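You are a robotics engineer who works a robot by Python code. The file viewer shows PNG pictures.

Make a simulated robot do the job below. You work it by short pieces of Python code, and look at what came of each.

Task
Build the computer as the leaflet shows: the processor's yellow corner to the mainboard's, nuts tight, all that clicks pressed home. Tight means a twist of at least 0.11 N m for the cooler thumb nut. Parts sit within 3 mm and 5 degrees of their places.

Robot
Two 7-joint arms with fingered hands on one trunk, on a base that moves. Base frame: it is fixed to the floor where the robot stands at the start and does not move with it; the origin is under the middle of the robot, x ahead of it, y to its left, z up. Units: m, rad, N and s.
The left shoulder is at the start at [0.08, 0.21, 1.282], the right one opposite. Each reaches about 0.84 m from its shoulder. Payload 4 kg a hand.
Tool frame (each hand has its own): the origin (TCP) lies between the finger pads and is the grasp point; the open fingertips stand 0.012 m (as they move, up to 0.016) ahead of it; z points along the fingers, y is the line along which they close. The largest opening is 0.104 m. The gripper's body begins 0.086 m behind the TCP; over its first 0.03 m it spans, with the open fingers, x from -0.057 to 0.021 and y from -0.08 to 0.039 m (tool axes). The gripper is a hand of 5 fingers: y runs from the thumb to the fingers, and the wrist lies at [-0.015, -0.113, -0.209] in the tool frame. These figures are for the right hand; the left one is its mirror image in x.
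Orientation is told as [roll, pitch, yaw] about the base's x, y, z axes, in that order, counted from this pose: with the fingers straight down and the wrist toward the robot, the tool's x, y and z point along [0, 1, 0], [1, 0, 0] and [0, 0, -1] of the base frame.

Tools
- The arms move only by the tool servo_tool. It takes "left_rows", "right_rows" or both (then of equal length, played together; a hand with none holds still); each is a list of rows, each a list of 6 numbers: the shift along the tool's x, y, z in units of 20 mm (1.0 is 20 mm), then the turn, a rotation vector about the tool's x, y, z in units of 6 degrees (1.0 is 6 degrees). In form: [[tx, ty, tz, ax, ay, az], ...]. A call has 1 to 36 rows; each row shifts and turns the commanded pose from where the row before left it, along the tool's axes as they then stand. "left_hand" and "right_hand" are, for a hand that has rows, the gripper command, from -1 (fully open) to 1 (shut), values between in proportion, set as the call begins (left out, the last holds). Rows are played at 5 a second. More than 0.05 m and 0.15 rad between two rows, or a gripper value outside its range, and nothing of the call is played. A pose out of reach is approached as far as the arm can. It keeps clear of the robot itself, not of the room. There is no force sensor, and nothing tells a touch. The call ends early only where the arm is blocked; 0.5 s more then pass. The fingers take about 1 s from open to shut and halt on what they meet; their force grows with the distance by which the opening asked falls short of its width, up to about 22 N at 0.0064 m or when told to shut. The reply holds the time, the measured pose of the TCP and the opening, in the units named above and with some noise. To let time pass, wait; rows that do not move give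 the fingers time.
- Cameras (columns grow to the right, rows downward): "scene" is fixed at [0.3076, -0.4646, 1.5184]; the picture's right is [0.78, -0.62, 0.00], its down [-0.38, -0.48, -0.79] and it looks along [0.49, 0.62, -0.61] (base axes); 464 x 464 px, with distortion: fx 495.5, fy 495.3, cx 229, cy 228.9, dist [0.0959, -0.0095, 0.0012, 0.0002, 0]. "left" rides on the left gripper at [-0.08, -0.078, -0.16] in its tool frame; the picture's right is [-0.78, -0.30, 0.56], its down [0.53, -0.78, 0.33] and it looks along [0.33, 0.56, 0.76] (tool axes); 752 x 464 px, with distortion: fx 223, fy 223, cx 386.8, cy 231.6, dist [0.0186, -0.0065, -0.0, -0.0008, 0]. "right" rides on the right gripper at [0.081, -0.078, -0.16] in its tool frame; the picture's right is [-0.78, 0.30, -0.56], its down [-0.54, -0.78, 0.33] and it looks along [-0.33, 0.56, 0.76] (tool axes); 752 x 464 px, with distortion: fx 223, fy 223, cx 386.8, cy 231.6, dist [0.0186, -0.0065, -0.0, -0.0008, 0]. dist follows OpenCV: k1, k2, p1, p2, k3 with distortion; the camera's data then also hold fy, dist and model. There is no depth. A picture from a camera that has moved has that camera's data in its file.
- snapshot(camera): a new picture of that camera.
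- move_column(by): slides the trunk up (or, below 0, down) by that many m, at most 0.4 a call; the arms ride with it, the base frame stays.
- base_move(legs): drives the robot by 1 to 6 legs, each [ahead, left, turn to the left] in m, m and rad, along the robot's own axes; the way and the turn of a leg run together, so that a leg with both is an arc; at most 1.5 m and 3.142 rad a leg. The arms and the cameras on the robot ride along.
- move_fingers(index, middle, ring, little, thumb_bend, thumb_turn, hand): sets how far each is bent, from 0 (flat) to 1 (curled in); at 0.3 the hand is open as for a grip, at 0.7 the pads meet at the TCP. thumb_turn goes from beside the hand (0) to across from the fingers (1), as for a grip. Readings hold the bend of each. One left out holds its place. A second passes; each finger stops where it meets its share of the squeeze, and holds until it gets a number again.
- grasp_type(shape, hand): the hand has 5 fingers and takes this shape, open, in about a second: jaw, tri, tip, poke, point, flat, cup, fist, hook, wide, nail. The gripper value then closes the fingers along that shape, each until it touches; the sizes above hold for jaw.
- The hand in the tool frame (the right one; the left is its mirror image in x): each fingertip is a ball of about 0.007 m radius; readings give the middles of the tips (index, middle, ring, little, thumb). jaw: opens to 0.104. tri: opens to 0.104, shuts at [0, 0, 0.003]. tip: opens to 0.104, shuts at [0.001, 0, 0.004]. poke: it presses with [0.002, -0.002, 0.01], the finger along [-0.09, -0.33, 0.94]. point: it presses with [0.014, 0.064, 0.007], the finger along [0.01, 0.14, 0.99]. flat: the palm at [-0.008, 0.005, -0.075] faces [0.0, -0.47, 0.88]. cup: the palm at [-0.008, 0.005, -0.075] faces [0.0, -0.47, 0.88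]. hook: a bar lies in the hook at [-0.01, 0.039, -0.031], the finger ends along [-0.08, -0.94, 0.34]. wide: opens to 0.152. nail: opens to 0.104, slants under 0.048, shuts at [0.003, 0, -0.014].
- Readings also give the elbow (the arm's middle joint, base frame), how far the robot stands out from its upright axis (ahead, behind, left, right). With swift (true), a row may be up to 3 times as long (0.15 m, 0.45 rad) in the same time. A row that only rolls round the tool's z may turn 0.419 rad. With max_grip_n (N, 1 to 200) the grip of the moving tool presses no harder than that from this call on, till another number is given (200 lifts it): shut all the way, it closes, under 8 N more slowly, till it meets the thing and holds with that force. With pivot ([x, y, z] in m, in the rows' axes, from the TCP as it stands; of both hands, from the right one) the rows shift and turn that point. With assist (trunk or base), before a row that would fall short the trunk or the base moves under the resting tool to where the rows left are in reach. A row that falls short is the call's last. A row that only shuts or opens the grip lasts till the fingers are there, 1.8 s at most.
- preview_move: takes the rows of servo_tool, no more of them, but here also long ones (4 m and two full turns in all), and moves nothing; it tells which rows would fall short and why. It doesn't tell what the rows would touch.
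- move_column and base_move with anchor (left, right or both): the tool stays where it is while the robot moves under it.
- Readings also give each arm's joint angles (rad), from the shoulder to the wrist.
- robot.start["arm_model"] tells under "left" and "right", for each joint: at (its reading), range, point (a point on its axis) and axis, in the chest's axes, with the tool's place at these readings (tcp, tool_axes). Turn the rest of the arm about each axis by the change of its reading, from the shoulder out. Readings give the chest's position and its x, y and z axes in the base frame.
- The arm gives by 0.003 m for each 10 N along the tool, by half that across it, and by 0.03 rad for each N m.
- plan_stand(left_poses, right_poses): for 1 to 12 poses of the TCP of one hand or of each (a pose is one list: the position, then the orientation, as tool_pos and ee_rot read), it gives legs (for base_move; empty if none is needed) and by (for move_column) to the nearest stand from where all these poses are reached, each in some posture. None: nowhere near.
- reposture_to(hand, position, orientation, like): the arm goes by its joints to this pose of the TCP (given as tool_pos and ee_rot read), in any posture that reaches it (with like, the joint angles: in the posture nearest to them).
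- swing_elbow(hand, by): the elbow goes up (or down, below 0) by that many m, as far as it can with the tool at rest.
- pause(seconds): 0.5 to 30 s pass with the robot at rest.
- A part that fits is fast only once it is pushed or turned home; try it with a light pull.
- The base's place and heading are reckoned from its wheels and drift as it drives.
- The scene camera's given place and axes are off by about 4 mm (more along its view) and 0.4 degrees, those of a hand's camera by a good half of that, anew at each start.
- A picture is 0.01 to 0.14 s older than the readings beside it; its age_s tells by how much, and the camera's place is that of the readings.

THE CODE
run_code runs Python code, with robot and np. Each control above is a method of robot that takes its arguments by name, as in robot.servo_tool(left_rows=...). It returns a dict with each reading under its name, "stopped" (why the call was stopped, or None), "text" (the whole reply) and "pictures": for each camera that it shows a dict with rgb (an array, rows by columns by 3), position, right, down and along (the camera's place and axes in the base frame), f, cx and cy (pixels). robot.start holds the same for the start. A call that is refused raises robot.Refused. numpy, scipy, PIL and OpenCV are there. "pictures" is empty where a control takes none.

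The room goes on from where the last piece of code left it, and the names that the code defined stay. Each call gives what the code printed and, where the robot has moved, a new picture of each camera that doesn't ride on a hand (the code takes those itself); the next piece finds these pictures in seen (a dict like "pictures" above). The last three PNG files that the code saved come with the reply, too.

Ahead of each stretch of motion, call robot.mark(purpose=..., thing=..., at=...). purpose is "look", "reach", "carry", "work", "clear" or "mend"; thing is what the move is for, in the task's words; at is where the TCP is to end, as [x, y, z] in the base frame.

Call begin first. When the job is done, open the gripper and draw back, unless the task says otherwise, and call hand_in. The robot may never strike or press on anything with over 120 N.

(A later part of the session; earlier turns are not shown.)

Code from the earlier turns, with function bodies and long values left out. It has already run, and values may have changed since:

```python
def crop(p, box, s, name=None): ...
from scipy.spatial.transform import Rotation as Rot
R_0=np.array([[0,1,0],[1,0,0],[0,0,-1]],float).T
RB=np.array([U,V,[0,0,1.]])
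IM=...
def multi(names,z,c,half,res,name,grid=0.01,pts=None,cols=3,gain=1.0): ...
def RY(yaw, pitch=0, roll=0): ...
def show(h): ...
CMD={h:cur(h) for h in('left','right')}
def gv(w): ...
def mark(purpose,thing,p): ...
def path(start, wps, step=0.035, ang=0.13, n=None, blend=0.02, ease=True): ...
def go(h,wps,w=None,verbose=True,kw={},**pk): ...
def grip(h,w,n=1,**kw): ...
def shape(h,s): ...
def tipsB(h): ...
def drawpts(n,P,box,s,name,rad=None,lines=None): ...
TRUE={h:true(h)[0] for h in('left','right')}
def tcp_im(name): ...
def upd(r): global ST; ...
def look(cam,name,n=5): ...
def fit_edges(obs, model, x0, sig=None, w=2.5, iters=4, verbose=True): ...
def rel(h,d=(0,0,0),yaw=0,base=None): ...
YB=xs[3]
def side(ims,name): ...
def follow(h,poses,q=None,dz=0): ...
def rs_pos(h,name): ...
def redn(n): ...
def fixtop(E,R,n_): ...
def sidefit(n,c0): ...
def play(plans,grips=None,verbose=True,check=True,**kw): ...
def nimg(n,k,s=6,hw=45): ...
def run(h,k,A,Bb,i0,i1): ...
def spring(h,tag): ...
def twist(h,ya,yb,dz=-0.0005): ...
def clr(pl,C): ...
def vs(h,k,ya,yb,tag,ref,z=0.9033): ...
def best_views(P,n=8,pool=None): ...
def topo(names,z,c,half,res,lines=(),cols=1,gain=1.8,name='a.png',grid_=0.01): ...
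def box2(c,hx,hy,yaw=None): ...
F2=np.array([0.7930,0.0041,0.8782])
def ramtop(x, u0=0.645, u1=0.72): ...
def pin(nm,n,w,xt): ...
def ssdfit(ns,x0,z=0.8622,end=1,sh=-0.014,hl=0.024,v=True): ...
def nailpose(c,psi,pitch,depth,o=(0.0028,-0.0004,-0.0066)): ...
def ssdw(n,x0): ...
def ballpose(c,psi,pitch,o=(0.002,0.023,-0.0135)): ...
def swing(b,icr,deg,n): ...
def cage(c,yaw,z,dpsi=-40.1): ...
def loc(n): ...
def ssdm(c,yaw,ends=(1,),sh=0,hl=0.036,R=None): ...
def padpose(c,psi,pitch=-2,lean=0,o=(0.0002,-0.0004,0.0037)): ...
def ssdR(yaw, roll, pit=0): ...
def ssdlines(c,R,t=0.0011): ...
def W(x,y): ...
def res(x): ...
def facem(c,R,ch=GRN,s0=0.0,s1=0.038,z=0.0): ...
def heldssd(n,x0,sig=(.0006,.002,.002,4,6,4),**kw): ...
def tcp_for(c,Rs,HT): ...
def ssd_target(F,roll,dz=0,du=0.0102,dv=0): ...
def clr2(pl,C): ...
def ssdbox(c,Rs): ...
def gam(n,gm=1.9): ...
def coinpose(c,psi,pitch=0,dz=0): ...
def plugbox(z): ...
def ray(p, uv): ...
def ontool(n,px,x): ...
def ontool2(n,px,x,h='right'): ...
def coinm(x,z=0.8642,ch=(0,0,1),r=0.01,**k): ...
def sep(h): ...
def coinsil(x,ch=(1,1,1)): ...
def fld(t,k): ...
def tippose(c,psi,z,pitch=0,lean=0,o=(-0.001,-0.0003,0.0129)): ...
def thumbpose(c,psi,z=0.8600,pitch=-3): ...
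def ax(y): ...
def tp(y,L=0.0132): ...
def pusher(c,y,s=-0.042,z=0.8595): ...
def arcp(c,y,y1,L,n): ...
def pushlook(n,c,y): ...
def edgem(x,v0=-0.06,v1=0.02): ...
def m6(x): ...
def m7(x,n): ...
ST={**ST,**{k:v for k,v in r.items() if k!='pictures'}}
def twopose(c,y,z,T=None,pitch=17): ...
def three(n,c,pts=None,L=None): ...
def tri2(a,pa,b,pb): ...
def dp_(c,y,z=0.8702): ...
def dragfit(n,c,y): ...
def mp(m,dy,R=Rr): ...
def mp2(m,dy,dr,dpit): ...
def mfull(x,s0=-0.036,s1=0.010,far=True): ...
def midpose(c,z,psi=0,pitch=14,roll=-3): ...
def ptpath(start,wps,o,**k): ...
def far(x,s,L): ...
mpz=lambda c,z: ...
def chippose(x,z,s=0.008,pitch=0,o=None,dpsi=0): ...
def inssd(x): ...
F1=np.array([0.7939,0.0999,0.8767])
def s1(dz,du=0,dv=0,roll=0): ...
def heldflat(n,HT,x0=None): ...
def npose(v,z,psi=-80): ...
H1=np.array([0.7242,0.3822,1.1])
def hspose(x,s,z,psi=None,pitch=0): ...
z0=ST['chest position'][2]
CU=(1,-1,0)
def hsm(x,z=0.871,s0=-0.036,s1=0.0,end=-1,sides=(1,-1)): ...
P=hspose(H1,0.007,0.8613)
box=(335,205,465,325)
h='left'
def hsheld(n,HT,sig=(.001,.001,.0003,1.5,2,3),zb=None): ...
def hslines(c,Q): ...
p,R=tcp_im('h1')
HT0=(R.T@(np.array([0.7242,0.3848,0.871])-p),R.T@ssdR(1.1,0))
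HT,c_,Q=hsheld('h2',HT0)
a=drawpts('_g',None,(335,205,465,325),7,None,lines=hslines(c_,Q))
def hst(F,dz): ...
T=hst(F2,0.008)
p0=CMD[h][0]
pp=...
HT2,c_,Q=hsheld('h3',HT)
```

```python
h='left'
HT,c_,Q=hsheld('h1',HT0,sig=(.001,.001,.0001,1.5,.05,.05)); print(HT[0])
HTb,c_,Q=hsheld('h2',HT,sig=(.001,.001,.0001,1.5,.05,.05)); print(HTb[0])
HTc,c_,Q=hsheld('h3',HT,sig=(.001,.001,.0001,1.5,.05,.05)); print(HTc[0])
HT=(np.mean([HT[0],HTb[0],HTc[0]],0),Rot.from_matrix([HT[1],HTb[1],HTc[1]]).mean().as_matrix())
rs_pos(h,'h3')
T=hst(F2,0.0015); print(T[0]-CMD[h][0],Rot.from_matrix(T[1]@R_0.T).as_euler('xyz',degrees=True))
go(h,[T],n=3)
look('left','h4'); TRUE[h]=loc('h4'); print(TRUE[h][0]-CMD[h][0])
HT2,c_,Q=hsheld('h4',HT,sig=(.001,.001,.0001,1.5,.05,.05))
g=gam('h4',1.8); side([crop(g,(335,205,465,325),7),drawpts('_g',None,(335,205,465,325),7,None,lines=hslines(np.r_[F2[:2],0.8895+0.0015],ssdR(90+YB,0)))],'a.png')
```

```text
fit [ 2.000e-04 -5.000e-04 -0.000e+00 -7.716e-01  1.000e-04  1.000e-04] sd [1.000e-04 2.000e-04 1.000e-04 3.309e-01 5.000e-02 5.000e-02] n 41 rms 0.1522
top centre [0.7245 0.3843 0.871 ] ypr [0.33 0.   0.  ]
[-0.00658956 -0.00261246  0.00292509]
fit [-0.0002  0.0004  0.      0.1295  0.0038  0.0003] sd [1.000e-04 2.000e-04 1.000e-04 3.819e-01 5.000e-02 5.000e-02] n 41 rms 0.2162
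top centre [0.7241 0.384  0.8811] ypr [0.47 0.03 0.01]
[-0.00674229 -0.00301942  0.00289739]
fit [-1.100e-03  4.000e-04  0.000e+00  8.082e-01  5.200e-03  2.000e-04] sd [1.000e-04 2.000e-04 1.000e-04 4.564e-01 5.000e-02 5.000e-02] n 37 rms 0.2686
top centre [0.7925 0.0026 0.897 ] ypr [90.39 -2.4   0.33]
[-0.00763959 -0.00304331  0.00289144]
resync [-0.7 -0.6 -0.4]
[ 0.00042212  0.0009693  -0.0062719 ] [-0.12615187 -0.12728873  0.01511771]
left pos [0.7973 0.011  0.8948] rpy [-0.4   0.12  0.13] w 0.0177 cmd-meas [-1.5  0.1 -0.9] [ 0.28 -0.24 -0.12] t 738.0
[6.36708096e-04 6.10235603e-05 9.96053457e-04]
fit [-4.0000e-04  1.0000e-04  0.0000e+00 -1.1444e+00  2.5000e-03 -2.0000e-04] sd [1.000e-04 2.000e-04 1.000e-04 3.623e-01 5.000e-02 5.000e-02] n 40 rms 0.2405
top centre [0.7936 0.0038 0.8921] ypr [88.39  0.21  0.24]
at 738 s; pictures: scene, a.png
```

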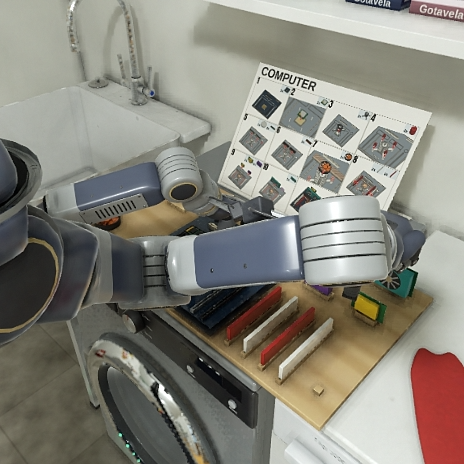

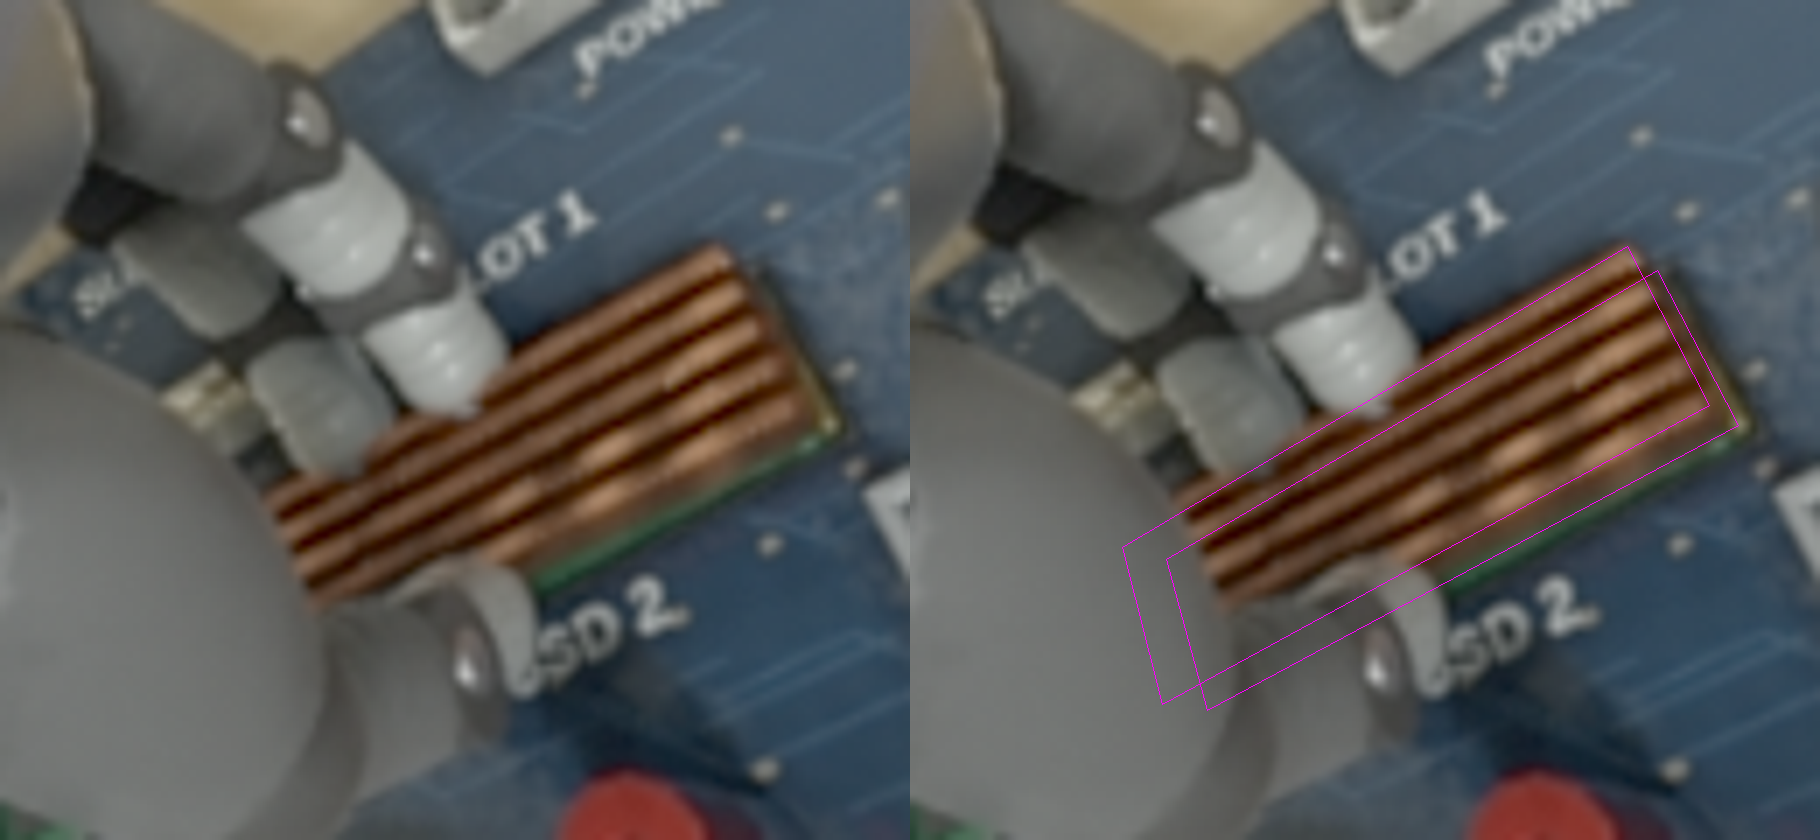

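```python
h='left'
rs_pos(h,'h4')
play({h:[rel(h,(-0.0005,0.0002,-0.002),0.7),rel(h,(-0.0005,0.0002,-0.004),0.7)]})
look('left','h5'); TRUE[h]=loc('h5'); print(TRUE[h][0],TRUE[h][0]-CMD[h][0])
HT2,c_,Q=hsheld('h5',HT,sig=(.001,.001,.0001,1.5,.05,.05))
play({h:[rel(h,(0,0,0.001))]},{h:gv(0.029)})
look('left','h6'); TRUE[h]=loc('h6')
Ltop=hslines(np.r_[F2[:2],0.8895],ssdR(90+YB,0))
gam('h5',1.8); a=drawpts('_g',None,(335,205,465,325),7,None,lines=Ltop); gam('h6',1.8)
side([a,drawpts('_g',None,(335,205,465,325),7,None,lines=Ltop)],'a.png')
```

```text
resync [0.6 0.1 1. ]
left pos [0.7957 0.0107 0.8929] rpy [-0.42  0.11  0.71] w 0.018 cmd-meas [ 0.3  0.7 -2. ] [ 0.29 -0.23  0.  ] t 738.7
[0.79592861 0.01091628 0.89334799] [-9.15518512e-05 -4.42366845e-04  2.45628263e-03]
fit [-4.000e-04 -1.100e-03  0.000e+00 -2.451e+00 -5.000e-04  1.000e-04] sd [1.000e-04 2.000e-04 1.000e-04 5.114e-01 5.000e-02 5.000e-02] n 23 rms 0.1642
top centre [0.7942 0.0035 0.8905] ypr [87.68  0.28  0.19]
left pos [0.7961 0.0111 0.8922] rpy [-0.37  0.22  0.6 ] w 0.0212 cmd-meas [-0.   0.2 -0.3] [ 0.25 -0.35  0.11] t 739.3
at 739 s; pictures: scene, a.png
```

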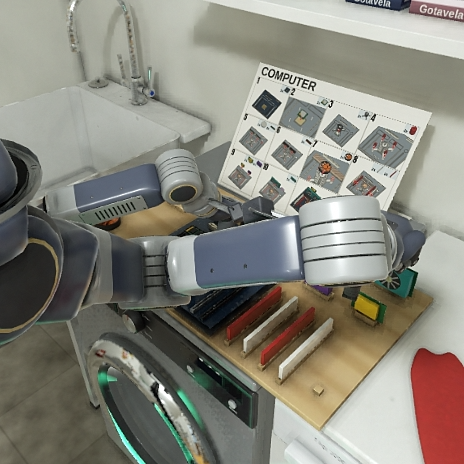

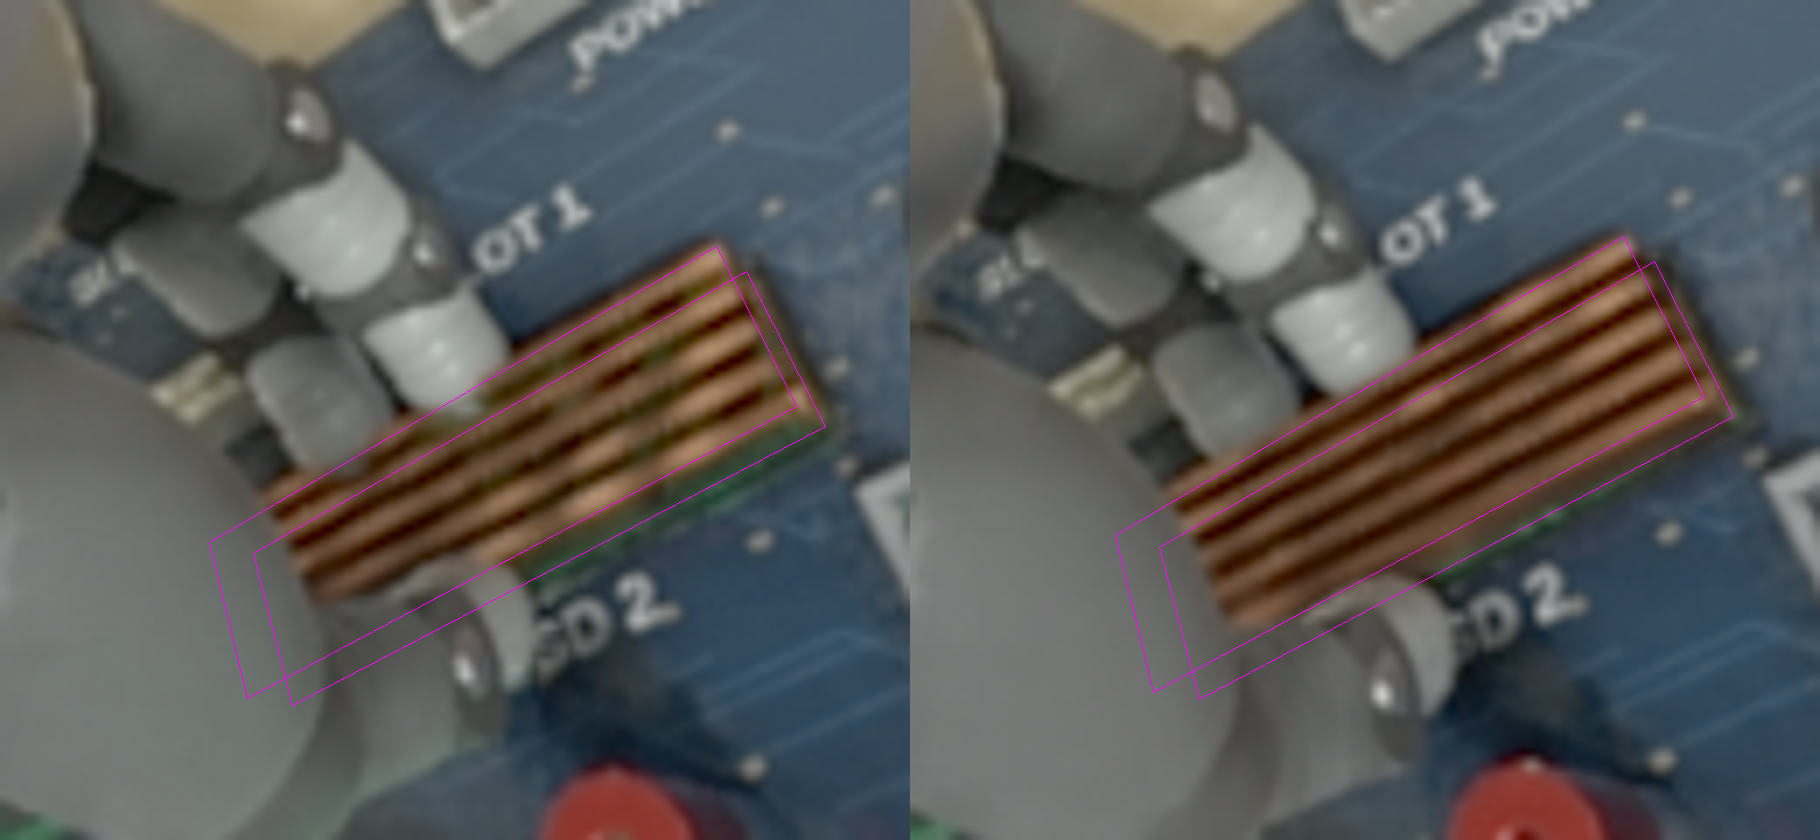

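```python
h='left'
R=RY(-0.5); c=np.array([F2[0]+0.002,0.005,0])
mark('work','heat sink',c+[0,0,0.895])
play({h:[CMD[h],rel(h,(0,0,0.002)),rel(h,(0,-0.001,0.009)),rel(h,(0,-0.003,0.0145))]})
print(np.array(ST['left_fingertips'])[[0,1,4]].tolist(),ST['left_gripper_width'])
look('left','h7'); TRUE[h]=loc('h7')
play({h:[(c+[0,0,z],R) for z in (0.9068,0.9065,0.9045,0.902,0.899,0.896,0.8935,0.8935)]},{h:1.0},max_grip_n=200)
look('left','h8'); TRUE[h]=loc('h8'); print(TRUE[h][0],np.array(ST['left_fingertips'])[[0,1,4]].tolist())
gam('h7',1.8); a=drawpts('_g',None,(335,205,475,335),6,None,lines=Ltop); gam('h8',1.8)
side([a,drawpts('_g',None,(335,205,475,335),6,None,lines=Ltop)],'a.png')
```

```text
left pos [0.7961 0.0083 0.9074] rpy [-0.36  0.2   0.61] w 0.0302 cmd-meas [-0.   0.1 -1. ] [ 0.24 -0.32  0.1 ] t 740.7
[[-0.0085, 0.0208, 0.0043], [0.0084, 0.0222, 0.0034], [0.0004, -0.0232, 0.0023]] 0.0302
left pos [0.7933 0.003  0.9033] rpy [-0.26  0.1  -0.6 ] w 0.0002 cmd-meas [ 1.7  2.  -9.8] [ 0.26 -0.11  0.1 ] t 742.6
[0.79327039 0.00359908 0.90307722] [[-0.0076, 0.0016, 0.004], [0.009, 0.0034, 0.0029], [0.0004, -0.008, 0.0017]]
at 743 s; pictures: scene, a.png
```

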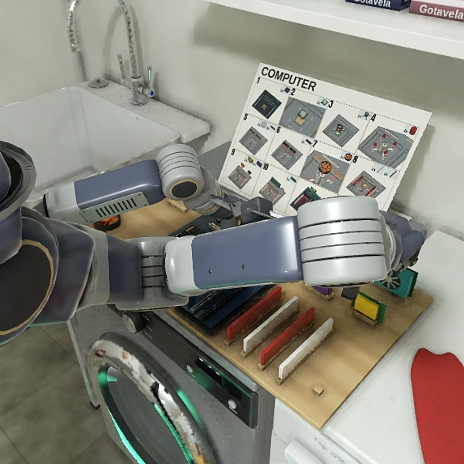

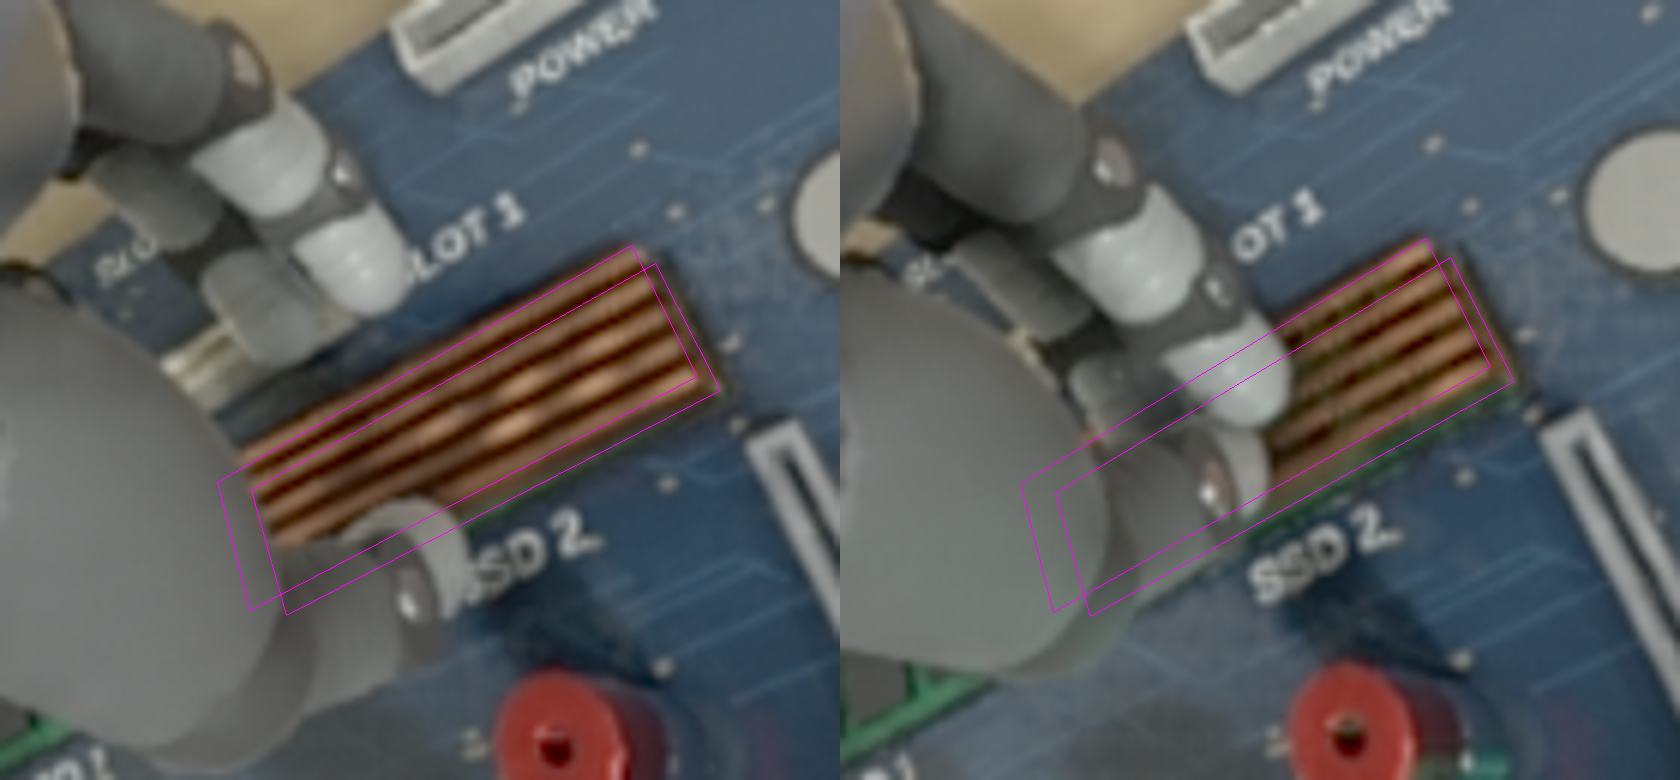

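```python
h='left'
c=np.array([F2[0]+0.001,0.009,0])
play({h:[(np.r_[CMD[h][0][:2],0.901],R),(c+[0,0,0.907],R)]},verbose=False)
play({h:[(c+[0,0,z],R) for z in (0.907,0.906,0.900,0.8945,0.8932)]},{h:gv(0.030)},verbose=False)
grip(h,0,max_grip_n=2)
look('left','h9'); TRUE[h]=loc('h9'); print(TRUE[h][0],np.array(ST['left_fingertips'])[[0,1,4]].tolist(),ST['left_gripper_width'])
play({h:[rel(h,(0,0,0.0015)),rel(h,(0,0,0.004))]})
look('left','h10'); TRUE[h]=loc('h10'); print(TRUE[h][0],np.array(ST['left_fingertips'])[[0,1,4]].tolist(),ST['left_gripper_width'])
gam('h9',1.8); a=drawpts('_g',None,(335,205,475,335),6,None,lines=Ltop); gam('h10',1.8)
side([a,drawpts('_g',None,(335,205,475,335),6,None,lines=Ltop)],'a.png')
```

```text
left pos [0.7939 0.0098 0.8922] rpy [-0.01  0.36 -0.35] w 0.0198 cmd-meas [ 0.1 -0.8  1. ] [ 0.01 -0.36 -0.15] t 747.7
[0.79368817 0.00956658 0.89222146] [[-0.0091, 0.0154, 0.0043], [0.0088, 0.0166, 0.0042], [-0.0002, -0.0179, 0.0038]] 0.0198
left pos [0.7938 0.0088 0.8961] rpy [ 0.02  0.31 -0.39] w 0.0197 cmd-meas [0.2 0.2 1.1] [-0.02 -0.31 -0.11] t 748.6
[0.79352702 0.00881191 0.89601877] [[-0.0086, 0.0159, 0.006], [0.0088, 0.0166, 0.0042], [-0.0002, -0.0179, 0.0038]] 0.0197
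at 749 s; pictures: scene, a.png
```

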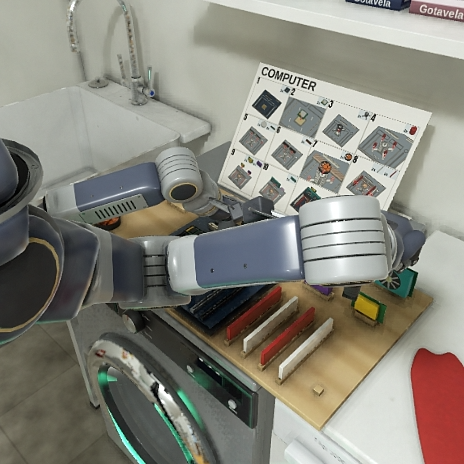

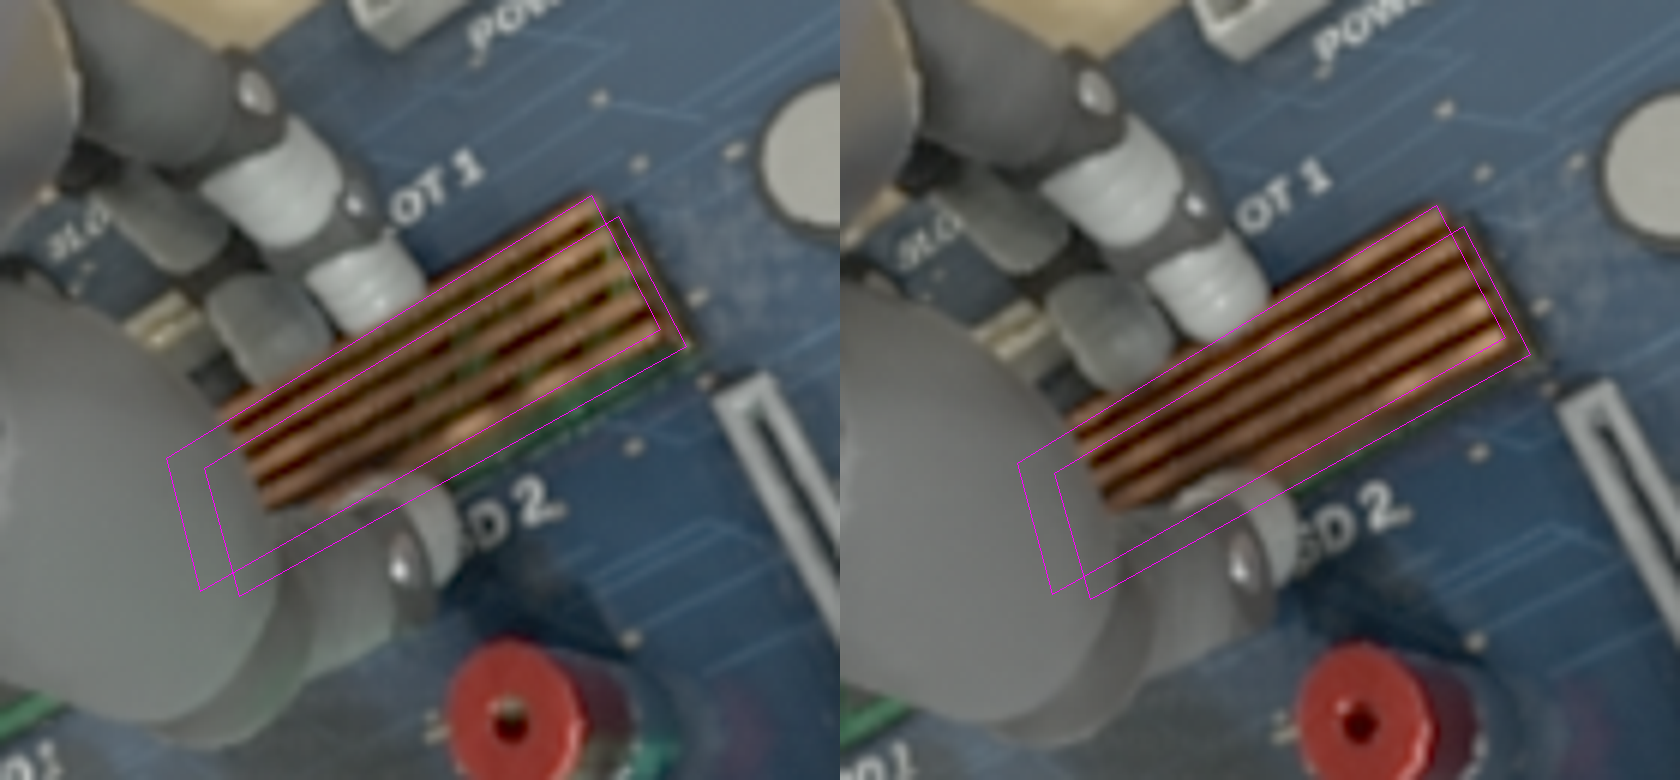

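```python
h='left'
H2=np.array([0.9143,0.305,68.])
mark('reach','heat sink',hspose(H2,-0.008,0.8612)[0])
pp=[CMD[h]]+path(CMD[h],[rel(h,(0.004,0,0.03)),hspose(H2,-0.008,0.913),hspose(H2,-0.008,0.879)],step=0.04,blend=0.012)
print(follow(h,pp))
play({h:pp},{h:gv(0.034)},max_grip_n=12)
look('left','i0'); TRUE[h]=loc('i0'); print(TRUE[h][0],np.round(tipsB(h)[[0,1,4]],4))
def hsground(n,x):
    def m(x):
        Q=ssdR(x[2],0); c_=np.array([x[0],x[1],0.871]); ex,ey,ez=Q.T
        return [(c_-ey*0.011-ex*0.038,c_-ey*0.011+ex*0.02,CU,-ey),(c_+ey*0.011-ez*0.0098-ex*0.038,c_+ey*0.011-ez*0.0098-ex*0.015,CU,ey),(c_-ex*0.04-ez*0.0098-ey*0.009,c_-ex*0.04-ez*0.0098+ey*0.0,CU,-ex)]
    return fit_edges([n],m,x,(.002,.002,3),w=3,iters=6)
H2=hsground('i0',H2)
g=gam('i0',1.5); side([crop(g,(335,205,475,345),6),drawpts('_g',None,(335,205,475,345),6,None,lines=hslines(np.r_[H2[:2],0.871],ssdR(H2[2],0)))],'a.png')
```

```text
('.............', array([ 0.26,  0.86, -0.1 ,  0.74,  0.46, -1.06, -0.67]), array([0.5177, 0.298 , 1.0737]))
left pos [0.9111 0.2982 0.8895] rpy [ -0.08   0.29 -22.11] w 0.0339 cmd-meas [ 0.7 -0.8  2.4] [-0.03 -0.3   0.11] t 752.5
[0.91156131 0.29807369 0.88946512] [[0.9306 0.2815 0.8849]
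 [0.9371 0.2977 0.8852]
 [0.8886 0.3075 0.887 ]]
fit [ 0.917   0.305  68.4486] sd [1.000e-04 2.000e-04 1.979e-01] n 44 rms 0.2012
at 753 s; pictures: scene, a.png
```

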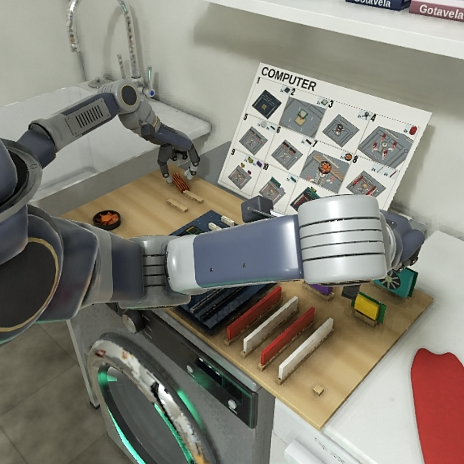

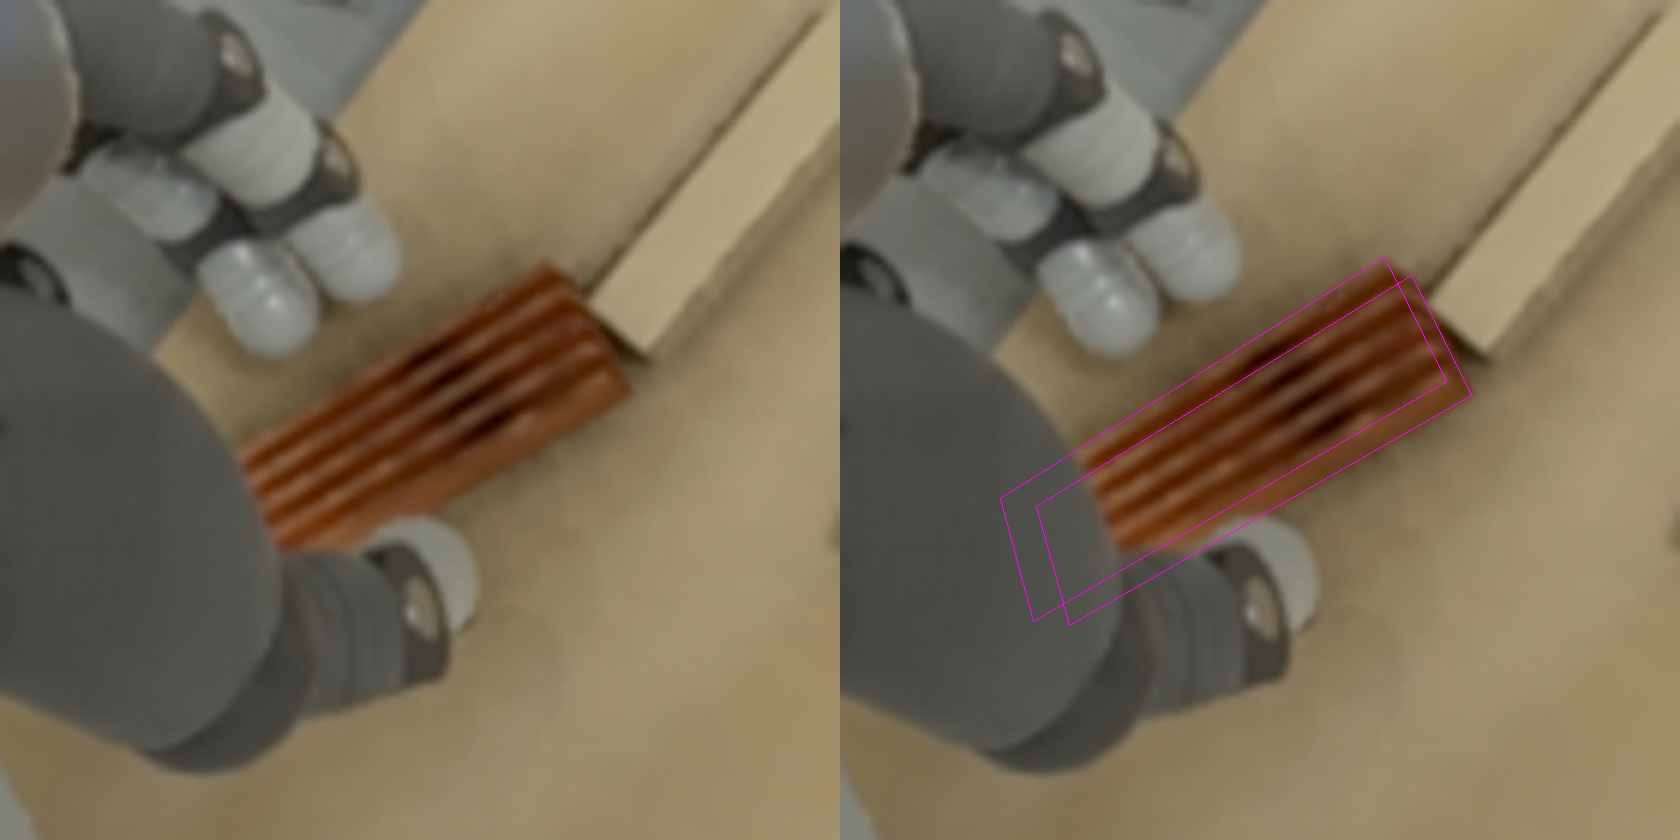

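```python
h='left'
CMD[h]=(CMD[h][0]+0.6*(TRUE[h][0]-CMD[h][0]),CMD[h][1])
go(h,[hspose(H2,-0.008,0.8614)],n=3)
grip(h,0,max_grip_n=12)
look('left','i1'); TRUE[h]=loc('i1'); print(TRUE[h][0],np.round(tipsB(h)[[0,1,4]],4),ST['left_gripper_width'])
p,R=TRUE[h]; T_=np.array(ST['left_fingertips']); ym=(T_[:2,1].mean()+T_[4,1])/2
HT0=(np.array([((np.r_[H2[:2],0.871]-p)@R)[0],ym,p[2]-0.871]),R.T@ssdR(H2[2],0))
HT,c_,Q=hsheld('i1',HT0,sig=(.001,.001,.0001,1.5,.05,.05)); print(HT[0])
assert 0.8725<p[2]<0.8752 and ST['left_gripper_width']>0.015
mark('carry','heat sink',hst(F1,0)[0])
T=hst(F1,0.004); p0=CMD[h][0]
pp=path(CMD[h],[((p0[0]-0.002,p0[1]-0.004,0.905),CMD[h][1]),((0.85,0.19,0.92),RY(-8)),((T[0][0]+0.002,T[0][1]+0.006,0.919),T[1]),T],step=0.032,blend=0.01)
play({h:pp})
look('left','i2'); TRUE[h]=loc('i2'); print(TRUE[h][0]-CMD[h][0],ST['left_gripper_width'])
HT2,c_,Q=hsheld('i2',HT,sig=(.001,.001,.0001,1.5,.05,.05)); print(HT2[0])
g=gam('i2',1.8); side([crop(g,(335,205,465,325),7),drawpts('_g',None,(335,205,465,325),7,None,lines=hslines(np.r_[F1[:2],c_[2]],ssdR(90+YB,0)))],'a.png')
```

```text
left pos [0.9143 0.2968 0.8737] rpy [  0.03   0.3  -21.67] w 0.0339 cmd-meas [0.2 0.6 0.6] [-0.13 -0.26  0.12] t 754.0
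left pos [0.9142 0.2968 0.8738] rpy [  0.03   0.29 -21.66] w 0.0174 cmd-meas [0.3 0.6 0.5] [-0.13 -0.26  0.11] t 755.7
[0.91453032 0.29682987 0.87409562] [[0.9263 0.2839 0.87  ]
 [0.9315 0.2999 0.8694]
 [0.8991 0.3029 0.8718]] 0.0174
fit [-5.0000e-04 -1.0000e-04 -0.0000e+00  1.8462e+00 -1.9000e-03  1.0000e-04] sd [1.000e-04 2.000e-04 1.000e-04 4.207e-01 5.000e-02 5.000e-02] n 37 rms 0.2228
top centre [0.9169 0.3046 0.871 ] ypr [70.29 -0.    0.  ]
[ 0.00807132 -0.00059363  0.00311712]
left pos [0.7927 0.0912 0.8981] rpy [-0.16  0.4  -2.53] w 0.0178 cmd-meas [ 1.5  0.6 -1.5] [ 0.14 -0.13  0.04] t 758.9
[-0.00134    -0.00021524  0.0011082 ] 0.0178
fit [ 4.0000e-04 -0.0000e+00  0.0000e+00  1.7873e+00  1.9000e-03  1.0000e-04] sd [2.000e-04 2.000e-04 1.000e-04 5.027e-01 5.000e-02 5.000e-02] n 24 rms 0.2143
top centre [0.7926 0.1001 0.8946] ypr [91.21  0.16  0.11]
[ 0.00846486 -0.00057423  0.00311439]
at 759 s; pictures: scene, a.png
```

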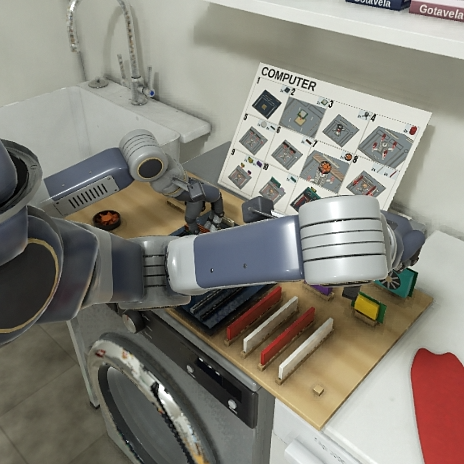

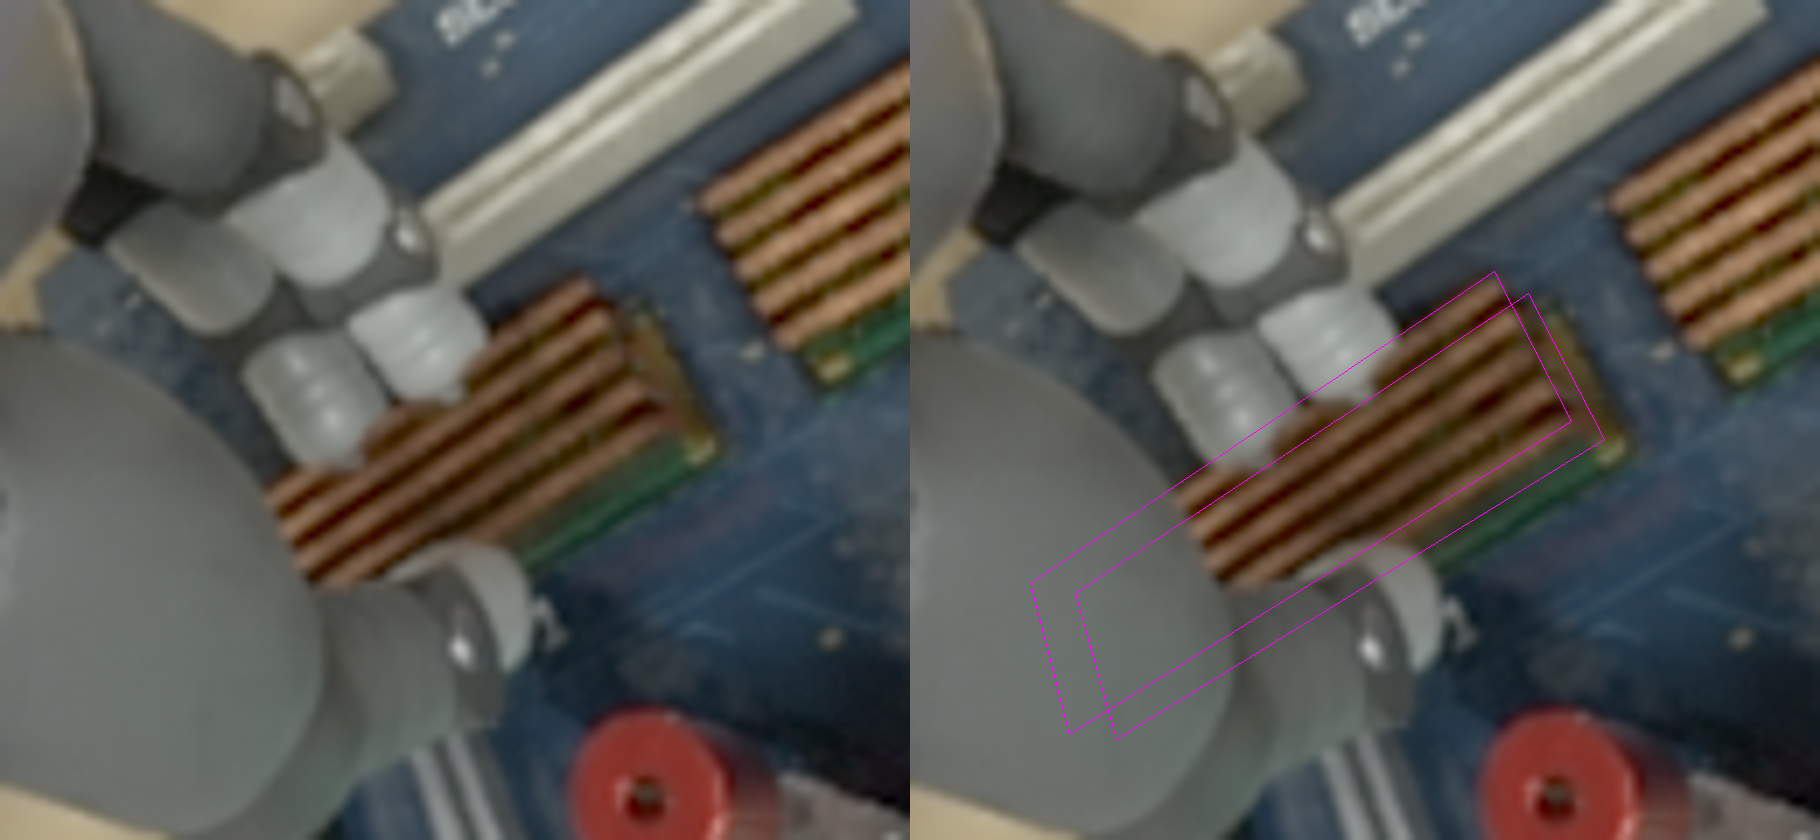

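```python
h='left'
rs_pos(h,'i2')
play({h:[rel(h,(0.0011,-0.0002,-0.002),-0.7),rel(h,(0.0011,-0.0002,-0.0045),-0.7),rel(h,(0.0011,-0.0002,-0.0062),-0.7)]})
look('left','i3'); TRUE[h]=loc('i3'); print(TRUE[h][0],TRUE[h][0]-CMD[h][0])
HT2,c_,Q=hsheld('i3',HT,sig=(.001,.001,.0001,1.5,.05,.05))
assert np.linalg.norm(c_[:2]-F1[:2])<0.0016 and c_[2]<0.8915
play({h:[rel(h,(0,0,0.001))]*3+[rel(h,(0,0,0.004)),rel(h,(0,0.001,0.010)),rel(h,(0,0.004,0.0155))]},{h:gv(0.029)})
look('left','i4'); TRUE[h]=loc('i4')
L1=hslines(np.r_[F1[:2],0.890],ssdR(90+YB,0))
gam('i3',1.8); a=drawpts('_g',None,(335,205,475,335),6,None,lines=L1); gam('i4',1.8)
side([a,drawpts('_g',None,(335,205,475,335),6,None,lines=L1)],'a.png')
```

```text
resync [-1.3 -0.2  1.1]
left pos [0.7957 0.091  0.8933] rpy [-0.15  0.32 -3.08] w 0.0179 cmd-meas [-1.8  0.4 -1.8] [ 0.13 -0.06 -0.11] t 759.7
[0.7951913  0.09128103 0.89359179] [ 0.00127382 -0.00011419  0.0020678 ]
fit [ 0.      0.      0.      0.1062  0.0021 -0.    ] sd [1.000e-04 2.000e-04 1.000e-04 5.044e-01 5.000e-02 5.000e-02] n 37 rms 0.2842
top centre [0.795  0.0994 0.8905] ypr [8.9e+01 1.5e-01 3.0e-02]
left pos [0.7955 0.0947 0.9072] rpy [-0.16  0.46 -3.02] w 0.0295 cmd-meas [-1.6  0.7 -0.2] [ 0.14 -0.19 -0.17] t 762.0
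at 762 s; pictures: scene, a.png
```

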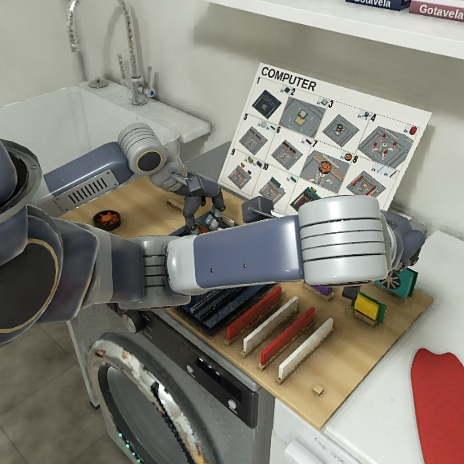

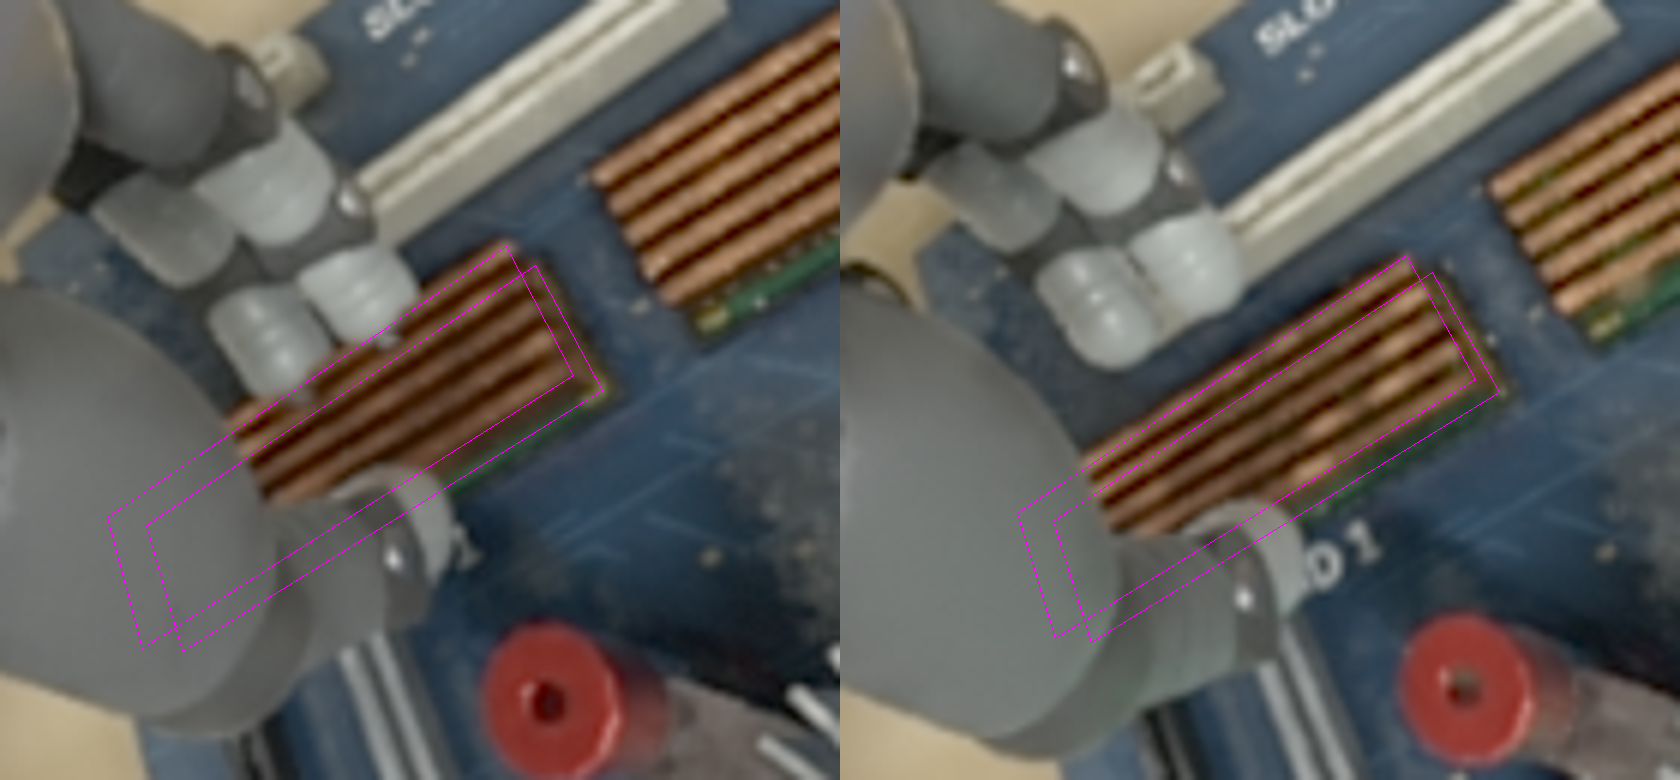

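```python
h='left'
R=RY(-2); c=np.array([F1[0]+0.0015,0.0985,0])
mark('work','heat sink',c+[0,0,0.895])
play({h:[(c+[0,0,z],R) for z in (0.9072,0.9068,0.9045,0.902,0.899,0.896,0.8935,0.8935)]},{h:1.0},max_grip_n=200)
look('left','i5'); TRUE[h]=loc('i5'); print(TRUE[h][0],np.array(ST['left_fingertips'])[[0,1,4]].tolist())
c=np.array([F1[0]+0.001,0.092,0])
play({h:[(np.r_[CMD[h][0][:2],0.901],R),(c+[0,0.003,0.907],R)]},verbose=False)
play({h:[(c+[0,0,z],R) for z in (0.907,0.906,0.900,0.895,0.8935)]},{h:gv(0.029)},verbose=False)
grip(h,0,max_grip_n=2)
look('left','i6'); TRUE[h]=loc('i6'); print(TRUE[h][0],ST['left_gripper_width'])
play({h:[rel(h,(0,0,0.0015)),rel(h,(0,0,0.004))]})
look('left','i7'); TRUE[h]=loc('i7'); print(TRUE[h][0],ST['left_gripper_width'])
gam('i6',1.8); a=drawpts('_g',None,(335,205,475,335),6,None,lines=L1); gam('i7',1.8)
side([a,drawpts('_g',None,(335,205,475,335),6,None,lines=L1)],'a.png')
ns=['L34','L35','L11','L10','h0','L81']
multi(ns,0.877,(0.70,0.303),(0.04,0.04),0.00014,'b.png',gain=1.4,cols=3)
for n in ns: d=np.array([0.70,0.303,0.877])-IM[n]['position']; print(n,np.round(d[:2]/-d[2],2))
```

```text
left pos [0.7944 0.0975 0.9045] rpy [-0.27  0.09 -2.05] w 0.0001 cmd-meas [  1.   1. -11.] [ 0.26 -0.1   0.05] t 764.0
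[0.79434504 0.09726936 0.90369126] [[-0.0081, 0.0038, 0.0015], [0.0088, 0.0026, 0.0026], [0.0003, -0.0079, 0.0044]]
left pos [0.7952 0.0917 0.8935] rpy [-0.15  0.49 -1.99] w 0.0185 cmd-meas [-0.3  0.3  0. ] [ 0.13 -0.5  -0.01] t 768.5
[0.79543585 0.09219648 0.89351043] 0.0185
left pos [0.7958 0.0913 0.8977] rpy [-0.19  0.35 -1.91] w 0.0199 cmd-meas [-0.9  0.7 -0.2] [ 0.17 -0.36 -0.09] t 769.3
[0.79526152 0.09173757 0.89778998] 0.0199
L34 [-0.03 -0.48]
L35 [-0.02 -0.38]
L11 [-0.24  0.44]
L10 [-0.21  0.37]
h0 [ 0.28 -0.89]
L81 [ 0.25 -0.73]
at 769 s; pictures: scene, a.png, b.png
```

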